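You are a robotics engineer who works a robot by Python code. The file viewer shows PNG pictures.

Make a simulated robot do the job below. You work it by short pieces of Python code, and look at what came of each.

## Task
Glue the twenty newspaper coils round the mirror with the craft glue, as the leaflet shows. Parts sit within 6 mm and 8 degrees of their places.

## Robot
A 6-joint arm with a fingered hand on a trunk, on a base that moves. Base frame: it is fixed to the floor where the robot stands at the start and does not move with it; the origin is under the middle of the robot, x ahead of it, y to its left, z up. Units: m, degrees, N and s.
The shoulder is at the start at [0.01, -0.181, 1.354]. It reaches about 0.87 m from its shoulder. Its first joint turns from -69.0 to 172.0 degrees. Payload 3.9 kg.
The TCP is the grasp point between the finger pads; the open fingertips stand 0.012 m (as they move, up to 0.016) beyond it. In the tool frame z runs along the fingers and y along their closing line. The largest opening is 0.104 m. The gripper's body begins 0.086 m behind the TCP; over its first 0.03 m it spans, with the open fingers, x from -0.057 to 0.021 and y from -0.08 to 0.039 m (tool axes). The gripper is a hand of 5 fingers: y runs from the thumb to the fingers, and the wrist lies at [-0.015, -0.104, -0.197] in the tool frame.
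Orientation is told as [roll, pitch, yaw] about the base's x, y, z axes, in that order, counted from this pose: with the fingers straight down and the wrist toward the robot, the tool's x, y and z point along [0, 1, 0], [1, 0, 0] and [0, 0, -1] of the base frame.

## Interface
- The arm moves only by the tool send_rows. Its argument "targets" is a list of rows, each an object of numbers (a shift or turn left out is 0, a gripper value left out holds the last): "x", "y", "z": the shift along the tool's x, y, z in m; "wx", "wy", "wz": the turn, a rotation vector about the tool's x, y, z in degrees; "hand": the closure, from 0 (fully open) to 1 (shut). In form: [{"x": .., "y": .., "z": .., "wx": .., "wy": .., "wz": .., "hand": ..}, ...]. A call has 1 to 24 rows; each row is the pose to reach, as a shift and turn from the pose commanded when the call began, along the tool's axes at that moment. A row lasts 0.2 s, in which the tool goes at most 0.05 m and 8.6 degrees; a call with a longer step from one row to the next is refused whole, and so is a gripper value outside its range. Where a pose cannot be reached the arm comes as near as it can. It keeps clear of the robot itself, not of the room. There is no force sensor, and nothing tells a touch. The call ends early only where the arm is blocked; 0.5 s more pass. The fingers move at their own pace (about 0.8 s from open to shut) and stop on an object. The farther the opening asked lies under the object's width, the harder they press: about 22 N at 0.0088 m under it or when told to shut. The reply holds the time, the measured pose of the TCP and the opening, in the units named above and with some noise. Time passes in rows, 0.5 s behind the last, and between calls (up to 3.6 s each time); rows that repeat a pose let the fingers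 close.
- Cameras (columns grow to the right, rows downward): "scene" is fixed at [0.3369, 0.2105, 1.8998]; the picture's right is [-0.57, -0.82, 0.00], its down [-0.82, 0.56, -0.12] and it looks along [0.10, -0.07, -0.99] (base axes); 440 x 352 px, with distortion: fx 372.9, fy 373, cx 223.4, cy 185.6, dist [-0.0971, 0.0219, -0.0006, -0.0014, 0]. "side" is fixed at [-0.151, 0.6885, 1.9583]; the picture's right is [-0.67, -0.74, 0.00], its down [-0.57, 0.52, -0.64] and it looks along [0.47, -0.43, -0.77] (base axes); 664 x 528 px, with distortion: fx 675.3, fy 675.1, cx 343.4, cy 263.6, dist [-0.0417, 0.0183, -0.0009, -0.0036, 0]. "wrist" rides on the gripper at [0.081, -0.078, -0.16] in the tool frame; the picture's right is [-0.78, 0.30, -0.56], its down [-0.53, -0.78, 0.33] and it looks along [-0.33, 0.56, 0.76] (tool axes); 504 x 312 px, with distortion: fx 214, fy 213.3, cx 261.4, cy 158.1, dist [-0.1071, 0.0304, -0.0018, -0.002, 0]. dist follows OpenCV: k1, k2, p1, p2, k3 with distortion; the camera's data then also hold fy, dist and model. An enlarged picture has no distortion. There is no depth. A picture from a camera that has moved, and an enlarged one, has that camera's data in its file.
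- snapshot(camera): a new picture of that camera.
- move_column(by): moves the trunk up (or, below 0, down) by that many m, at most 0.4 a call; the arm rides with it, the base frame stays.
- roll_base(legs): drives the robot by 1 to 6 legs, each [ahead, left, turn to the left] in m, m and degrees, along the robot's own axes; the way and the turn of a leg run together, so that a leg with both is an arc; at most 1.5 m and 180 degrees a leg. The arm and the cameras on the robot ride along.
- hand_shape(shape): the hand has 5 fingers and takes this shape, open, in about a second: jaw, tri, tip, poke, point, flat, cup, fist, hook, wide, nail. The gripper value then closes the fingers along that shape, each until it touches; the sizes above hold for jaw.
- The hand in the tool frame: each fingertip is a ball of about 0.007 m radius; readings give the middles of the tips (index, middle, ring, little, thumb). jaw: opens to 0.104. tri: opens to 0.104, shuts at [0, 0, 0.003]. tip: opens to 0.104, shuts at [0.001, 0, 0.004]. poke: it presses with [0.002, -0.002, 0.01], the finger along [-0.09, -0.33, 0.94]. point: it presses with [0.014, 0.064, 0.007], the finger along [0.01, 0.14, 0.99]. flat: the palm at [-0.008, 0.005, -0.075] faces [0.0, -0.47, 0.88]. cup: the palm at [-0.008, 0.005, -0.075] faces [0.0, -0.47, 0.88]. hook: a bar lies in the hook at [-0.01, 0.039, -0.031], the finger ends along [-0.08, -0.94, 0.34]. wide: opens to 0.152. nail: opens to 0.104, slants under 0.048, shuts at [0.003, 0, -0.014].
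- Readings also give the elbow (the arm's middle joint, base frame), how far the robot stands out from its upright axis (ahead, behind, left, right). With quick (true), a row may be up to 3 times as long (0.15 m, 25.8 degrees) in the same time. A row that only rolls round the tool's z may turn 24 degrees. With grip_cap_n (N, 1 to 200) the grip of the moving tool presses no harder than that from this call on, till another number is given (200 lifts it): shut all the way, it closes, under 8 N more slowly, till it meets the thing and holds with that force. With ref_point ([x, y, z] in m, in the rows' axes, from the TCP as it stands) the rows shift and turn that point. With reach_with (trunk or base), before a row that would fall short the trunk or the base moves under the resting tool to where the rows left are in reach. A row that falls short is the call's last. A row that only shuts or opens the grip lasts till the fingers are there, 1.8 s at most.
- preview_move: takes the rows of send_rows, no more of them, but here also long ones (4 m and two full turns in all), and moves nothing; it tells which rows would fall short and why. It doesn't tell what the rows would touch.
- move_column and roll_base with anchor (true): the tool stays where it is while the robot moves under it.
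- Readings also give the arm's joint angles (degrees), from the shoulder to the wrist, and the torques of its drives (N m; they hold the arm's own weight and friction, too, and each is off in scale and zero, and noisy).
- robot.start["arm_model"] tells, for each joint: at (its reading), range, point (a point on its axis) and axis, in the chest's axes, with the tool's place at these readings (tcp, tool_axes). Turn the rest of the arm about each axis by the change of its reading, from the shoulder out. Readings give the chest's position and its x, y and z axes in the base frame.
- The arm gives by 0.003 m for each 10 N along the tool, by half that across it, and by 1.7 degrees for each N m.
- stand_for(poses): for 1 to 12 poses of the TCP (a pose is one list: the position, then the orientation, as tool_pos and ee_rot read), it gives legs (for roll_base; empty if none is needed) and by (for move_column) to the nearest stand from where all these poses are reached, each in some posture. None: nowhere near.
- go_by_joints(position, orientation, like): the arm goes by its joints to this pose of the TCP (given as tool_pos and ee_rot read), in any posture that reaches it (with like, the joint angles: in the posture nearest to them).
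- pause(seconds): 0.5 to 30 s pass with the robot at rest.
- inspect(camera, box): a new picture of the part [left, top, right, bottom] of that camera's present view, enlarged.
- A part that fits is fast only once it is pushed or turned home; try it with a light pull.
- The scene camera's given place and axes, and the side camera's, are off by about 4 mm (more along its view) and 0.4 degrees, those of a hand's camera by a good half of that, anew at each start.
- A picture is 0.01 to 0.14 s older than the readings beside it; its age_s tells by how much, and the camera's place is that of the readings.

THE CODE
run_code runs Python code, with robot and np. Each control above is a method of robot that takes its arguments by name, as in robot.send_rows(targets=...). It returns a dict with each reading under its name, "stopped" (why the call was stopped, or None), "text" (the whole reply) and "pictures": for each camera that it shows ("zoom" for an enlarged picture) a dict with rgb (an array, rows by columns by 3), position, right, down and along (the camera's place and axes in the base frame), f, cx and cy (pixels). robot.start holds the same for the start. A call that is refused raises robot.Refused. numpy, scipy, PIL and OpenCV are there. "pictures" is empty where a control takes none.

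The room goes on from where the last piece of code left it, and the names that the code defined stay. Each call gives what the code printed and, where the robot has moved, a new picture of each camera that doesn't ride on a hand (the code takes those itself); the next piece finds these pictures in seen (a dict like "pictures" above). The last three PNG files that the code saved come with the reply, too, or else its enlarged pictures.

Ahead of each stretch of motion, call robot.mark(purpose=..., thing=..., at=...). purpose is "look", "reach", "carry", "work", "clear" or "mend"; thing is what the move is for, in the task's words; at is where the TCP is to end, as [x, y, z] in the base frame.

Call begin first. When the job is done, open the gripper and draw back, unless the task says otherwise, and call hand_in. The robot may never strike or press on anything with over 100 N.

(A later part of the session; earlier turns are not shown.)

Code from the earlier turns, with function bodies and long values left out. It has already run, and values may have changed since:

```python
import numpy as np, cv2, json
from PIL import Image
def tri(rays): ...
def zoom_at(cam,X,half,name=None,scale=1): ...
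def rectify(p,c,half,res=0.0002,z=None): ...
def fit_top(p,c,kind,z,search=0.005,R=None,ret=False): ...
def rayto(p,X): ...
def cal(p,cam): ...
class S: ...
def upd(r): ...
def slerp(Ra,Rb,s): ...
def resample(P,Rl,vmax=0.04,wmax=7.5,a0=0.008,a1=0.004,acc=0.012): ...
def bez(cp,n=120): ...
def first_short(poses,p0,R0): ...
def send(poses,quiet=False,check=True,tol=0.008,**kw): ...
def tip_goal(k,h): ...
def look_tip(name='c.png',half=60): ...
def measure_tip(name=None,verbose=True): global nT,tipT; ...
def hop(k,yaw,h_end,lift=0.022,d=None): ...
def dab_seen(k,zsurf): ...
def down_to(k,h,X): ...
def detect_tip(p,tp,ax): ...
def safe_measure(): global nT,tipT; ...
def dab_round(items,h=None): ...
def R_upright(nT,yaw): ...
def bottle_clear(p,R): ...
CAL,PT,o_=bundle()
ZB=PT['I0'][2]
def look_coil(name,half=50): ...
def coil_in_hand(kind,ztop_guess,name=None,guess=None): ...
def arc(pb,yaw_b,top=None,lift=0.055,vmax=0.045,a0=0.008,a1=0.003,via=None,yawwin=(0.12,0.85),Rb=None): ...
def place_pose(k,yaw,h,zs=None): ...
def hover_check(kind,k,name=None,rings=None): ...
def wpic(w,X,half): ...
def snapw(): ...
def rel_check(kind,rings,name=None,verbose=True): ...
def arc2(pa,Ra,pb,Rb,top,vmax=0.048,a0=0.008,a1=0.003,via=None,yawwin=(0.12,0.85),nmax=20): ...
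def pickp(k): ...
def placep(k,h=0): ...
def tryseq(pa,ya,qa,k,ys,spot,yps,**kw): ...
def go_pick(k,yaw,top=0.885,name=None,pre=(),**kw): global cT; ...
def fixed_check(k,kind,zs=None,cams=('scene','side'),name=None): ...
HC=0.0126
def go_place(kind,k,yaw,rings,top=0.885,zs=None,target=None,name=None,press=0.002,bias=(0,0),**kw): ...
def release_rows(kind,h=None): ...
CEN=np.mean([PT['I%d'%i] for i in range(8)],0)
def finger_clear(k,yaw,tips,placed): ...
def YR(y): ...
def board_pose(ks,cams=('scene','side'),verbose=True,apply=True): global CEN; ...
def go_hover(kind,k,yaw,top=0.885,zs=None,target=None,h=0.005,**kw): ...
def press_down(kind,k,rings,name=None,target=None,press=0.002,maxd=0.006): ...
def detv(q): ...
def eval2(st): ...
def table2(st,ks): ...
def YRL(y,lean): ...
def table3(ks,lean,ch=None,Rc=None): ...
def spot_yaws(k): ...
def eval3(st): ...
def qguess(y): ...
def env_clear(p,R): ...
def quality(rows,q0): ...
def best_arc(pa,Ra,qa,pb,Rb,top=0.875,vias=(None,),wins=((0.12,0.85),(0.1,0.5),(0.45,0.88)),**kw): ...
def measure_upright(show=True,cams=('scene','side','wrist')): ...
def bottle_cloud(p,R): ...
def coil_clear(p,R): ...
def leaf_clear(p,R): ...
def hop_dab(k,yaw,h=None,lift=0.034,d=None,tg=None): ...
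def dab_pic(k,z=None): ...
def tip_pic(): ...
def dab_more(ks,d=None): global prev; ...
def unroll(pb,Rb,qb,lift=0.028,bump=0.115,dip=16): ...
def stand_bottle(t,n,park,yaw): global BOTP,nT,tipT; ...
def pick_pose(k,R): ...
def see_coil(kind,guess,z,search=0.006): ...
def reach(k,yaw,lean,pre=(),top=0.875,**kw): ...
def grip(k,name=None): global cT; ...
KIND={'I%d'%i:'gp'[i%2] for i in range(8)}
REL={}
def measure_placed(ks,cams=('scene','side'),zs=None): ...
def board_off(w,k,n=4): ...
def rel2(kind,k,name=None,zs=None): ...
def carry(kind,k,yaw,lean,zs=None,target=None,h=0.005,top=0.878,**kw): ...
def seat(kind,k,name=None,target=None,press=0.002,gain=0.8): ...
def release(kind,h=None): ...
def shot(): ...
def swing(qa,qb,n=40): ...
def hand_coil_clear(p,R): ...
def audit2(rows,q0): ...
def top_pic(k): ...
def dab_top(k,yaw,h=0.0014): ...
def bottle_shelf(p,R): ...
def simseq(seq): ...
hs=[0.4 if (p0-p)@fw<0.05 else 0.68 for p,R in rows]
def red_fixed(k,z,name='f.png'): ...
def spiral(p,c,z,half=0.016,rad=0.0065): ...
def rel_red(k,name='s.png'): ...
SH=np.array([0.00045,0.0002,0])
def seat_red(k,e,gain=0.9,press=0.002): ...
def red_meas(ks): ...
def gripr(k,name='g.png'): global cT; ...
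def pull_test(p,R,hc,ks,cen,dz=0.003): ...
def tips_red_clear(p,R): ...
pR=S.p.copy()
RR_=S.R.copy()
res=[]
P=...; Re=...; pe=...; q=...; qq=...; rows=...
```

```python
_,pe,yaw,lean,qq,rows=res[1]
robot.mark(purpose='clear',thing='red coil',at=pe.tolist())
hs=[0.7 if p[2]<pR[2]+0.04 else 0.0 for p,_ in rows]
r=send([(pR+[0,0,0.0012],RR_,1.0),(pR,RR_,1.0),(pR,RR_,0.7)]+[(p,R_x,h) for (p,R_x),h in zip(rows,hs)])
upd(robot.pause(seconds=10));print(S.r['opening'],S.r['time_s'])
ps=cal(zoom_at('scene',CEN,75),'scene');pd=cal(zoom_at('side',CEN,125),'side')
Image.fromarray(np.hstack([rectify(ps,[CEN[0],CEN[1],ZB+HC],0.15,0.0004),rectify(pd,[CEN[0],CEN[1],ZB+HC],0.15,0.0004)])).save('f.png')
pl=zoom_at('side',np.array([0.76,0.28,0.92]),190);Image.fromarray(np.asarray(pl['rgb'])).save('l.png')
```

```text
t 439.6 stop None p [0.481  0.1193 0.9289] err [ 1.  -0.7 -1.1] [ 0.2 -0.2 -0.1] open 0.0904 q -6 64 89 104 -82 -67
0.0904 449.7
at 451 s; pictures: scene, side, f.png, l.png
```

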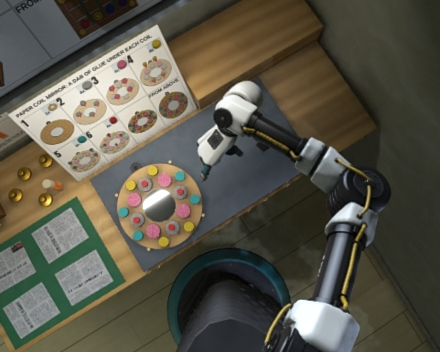

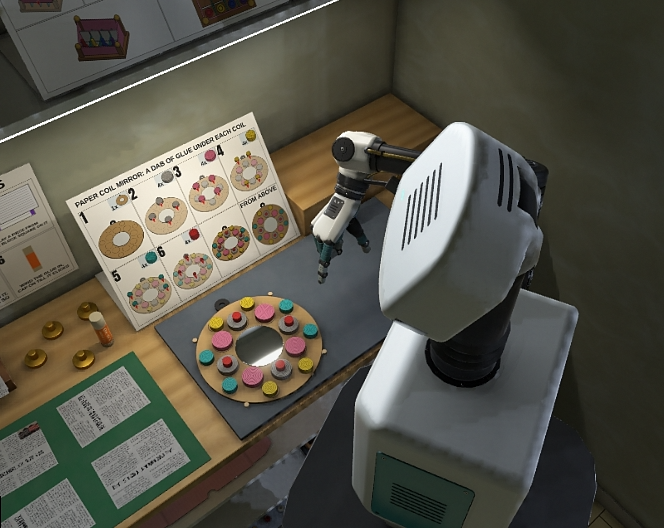

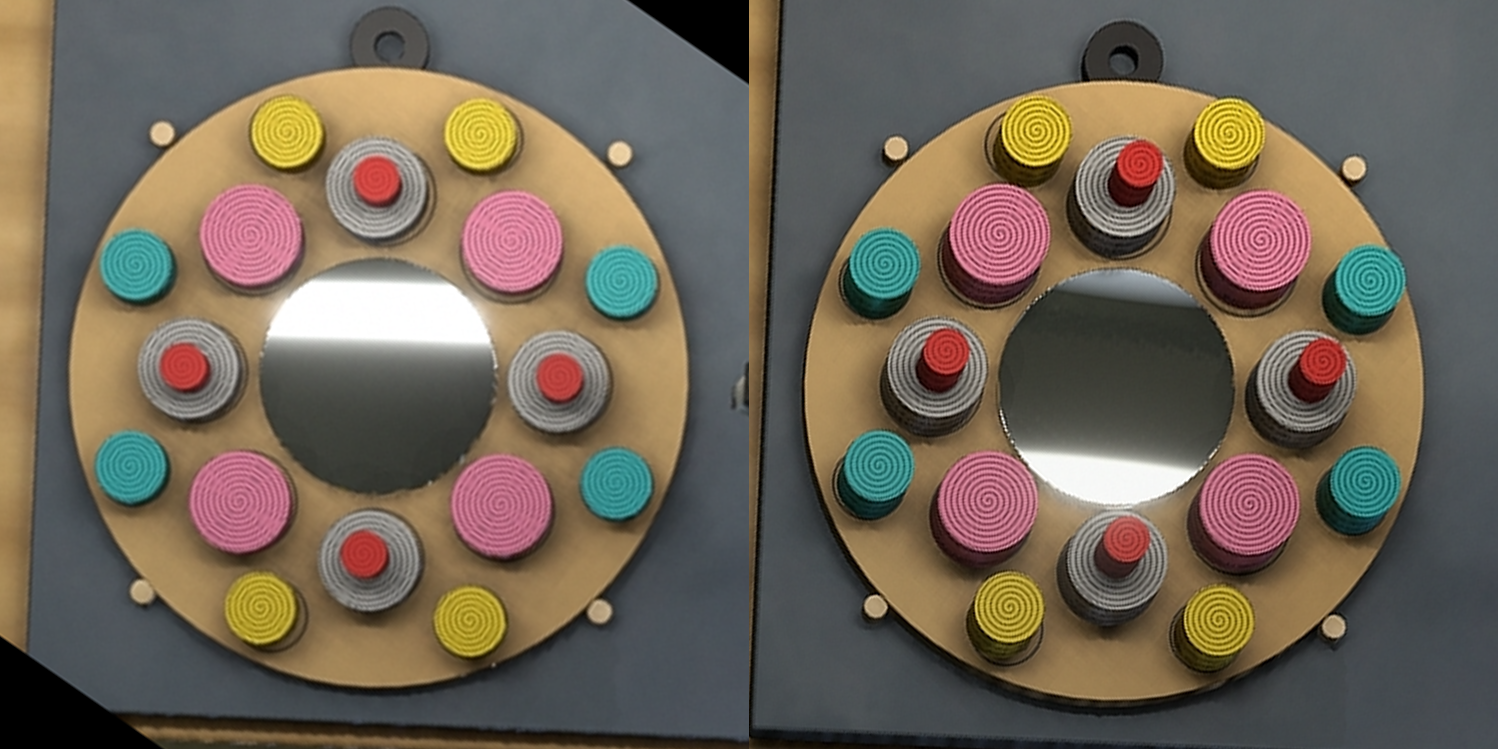

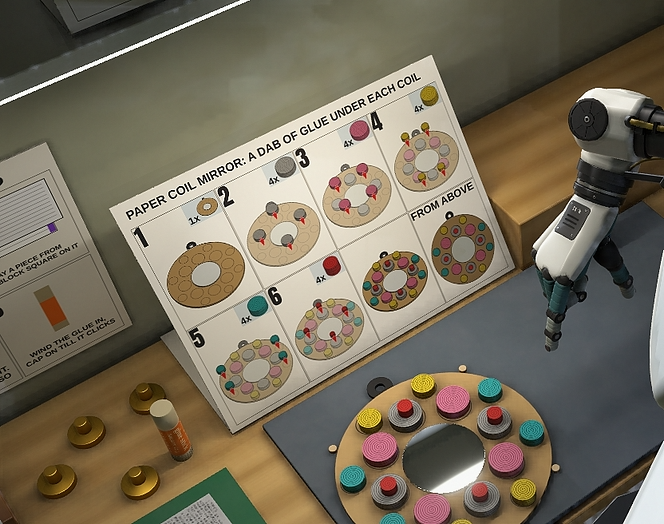

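```python
ps=cal(zoom_at('scene',CEN,62),'scene');pd=cal(zoom_at('side',CEN,110),'side')
ks=['I%d'%i for i in range(8)]+['O%d'%i for i in range(8)];now={};H={}
for k in ks:
    rs=[]
    for p in (ps,pd):
        f=fit_top(p,PT[k]+REL[k],KIND[k],ZB+HC+0.0002,0.004);rs.append(rayto(p,f[0]))
        if p is ps: now[k]=f[0]
    H[k]=tri(rs)[0][2]-ZB
A=np.array([(PT[k]+REL[k]-SH)[:2] for k in ks]);B=np.array([now[k][:2] for k in ks]);ca,cb=A.mean(0),B.mean(0);a=A-ca;b=B-cb
th=np.arctan2((a[:,0]*b[:,1]-a[:,1]*b[:,0]).sum(),(a*b).sum());R2=np.array([[np.cos(th),-np.sin(th)],[np.sin(th),np.cos(th)]]);T=lambda x:(x-ca)@R2.T+cb
print('board moved',((cb-ca)*1e3).round(1),round(np.degrees(th),2),'residual',round(np.abs(T(A)-B).max()*1e3,1))
print({k:(round(float(np.linalg.norm(now[k][:2]-T(PT[k][:2])))*1e3,1),round(float(H[k])*1e3,1)) for k in ks})
for k in ['I0','I2','I4','I6']:
    rs=[]
    for p in (ps,pd):
        c,s=spiral(p,now[k],ZB+2*HC+0.0008);rs.append(rayto(p,c))
        if p is ps: c0=c
    print('red',k,'from grey',round(np.linalg.norm((c0-now[k])[:2])*1e3,1),'from spot',round(np.linalg.norm(c0[:2]-T(PT[k][:2]))*1e3,1),'height',round((tri(rs)[0][2]-ZB)*1e3,1))
z=robot.inspect(camera='side',box=[205,175,305,270])['pictures']['zoom']['rgb'];w=snapw()['rgb']
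Image.fromarray(np.hstack([np.asarray(z)[:500],cv2.resize(np.asarray(w),(808,500))[:np.asarray(z)[:500].shape[0]]])).save('l.png')
s0=robot.start['pictures']['side']['rgb'];s1=robot.snapshot(camera='side')['pictures']['side']['rgb'];Image.fromarray(np.hstack([s0,s1])).save('c.png')
```

```text
board moved [ 0.6 -0.2] 0.95 residual 0.4
{'I0': (2.2, 13.6), 'I1': (2.1, 13.1), 'I2': (1.1, 12.8), 'I3': (1.0, 12.8), 'I4': (1.5, 12.5), 'I5': (0.8, 12.9), 'I6': (1.4, 12.9), 'I7': (2.3, 12.8), 'O0': (3.5, 12.5), 'O1': (0.9, 13.3), 'O2': (1.2, 12.9), 'O3': (3.6, 12.7), 'O4': (0.8, 12.8), 'O5': (1.1, 13.2), 'O6': (1.0, 13.1), 'O7': (1.4, 13.2)}
red I0 from grey 1.7 from spot 0.9 height 26.3
red I2 from grey 0.8 from spot 1.4 height 26.5
red I4 from grey 1.9 from spot 1.2 height 26.0
red I6 from grey 1.1 from spot 1.6 height 26.7
at 456 s; pictures: l.png, c.png
```

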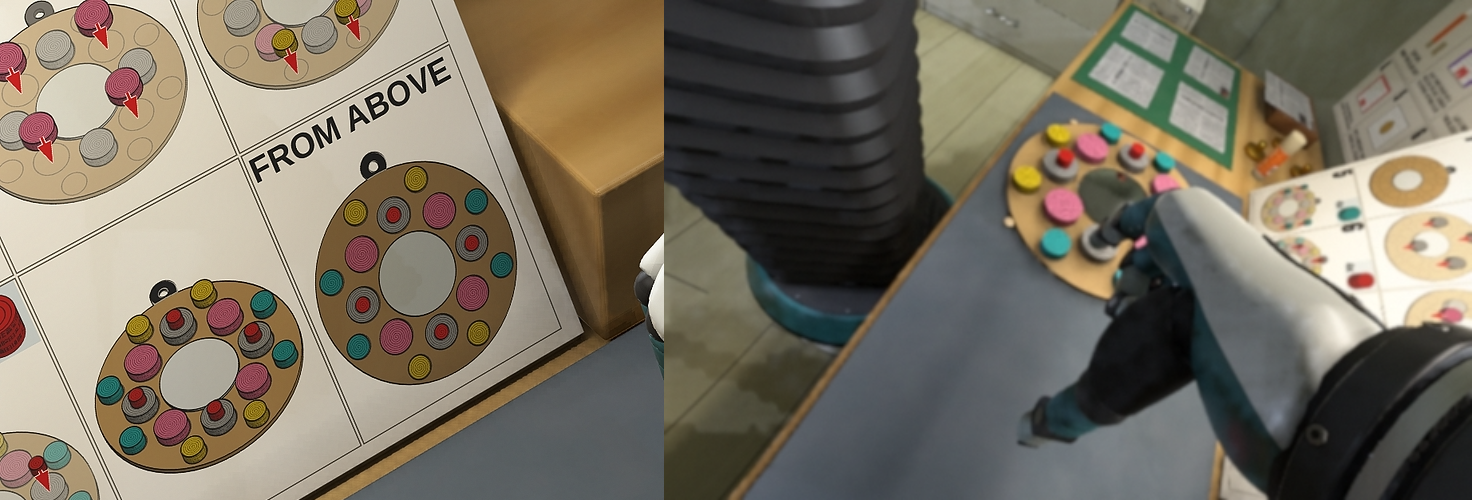

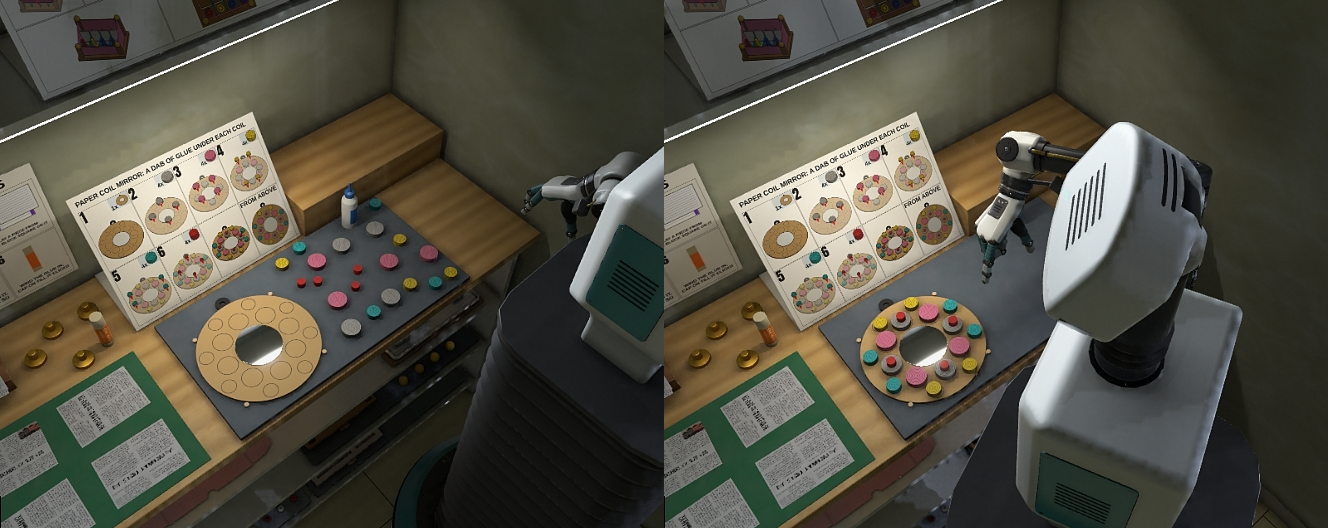

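Request:
hand_in()

```text
Handed in.
```

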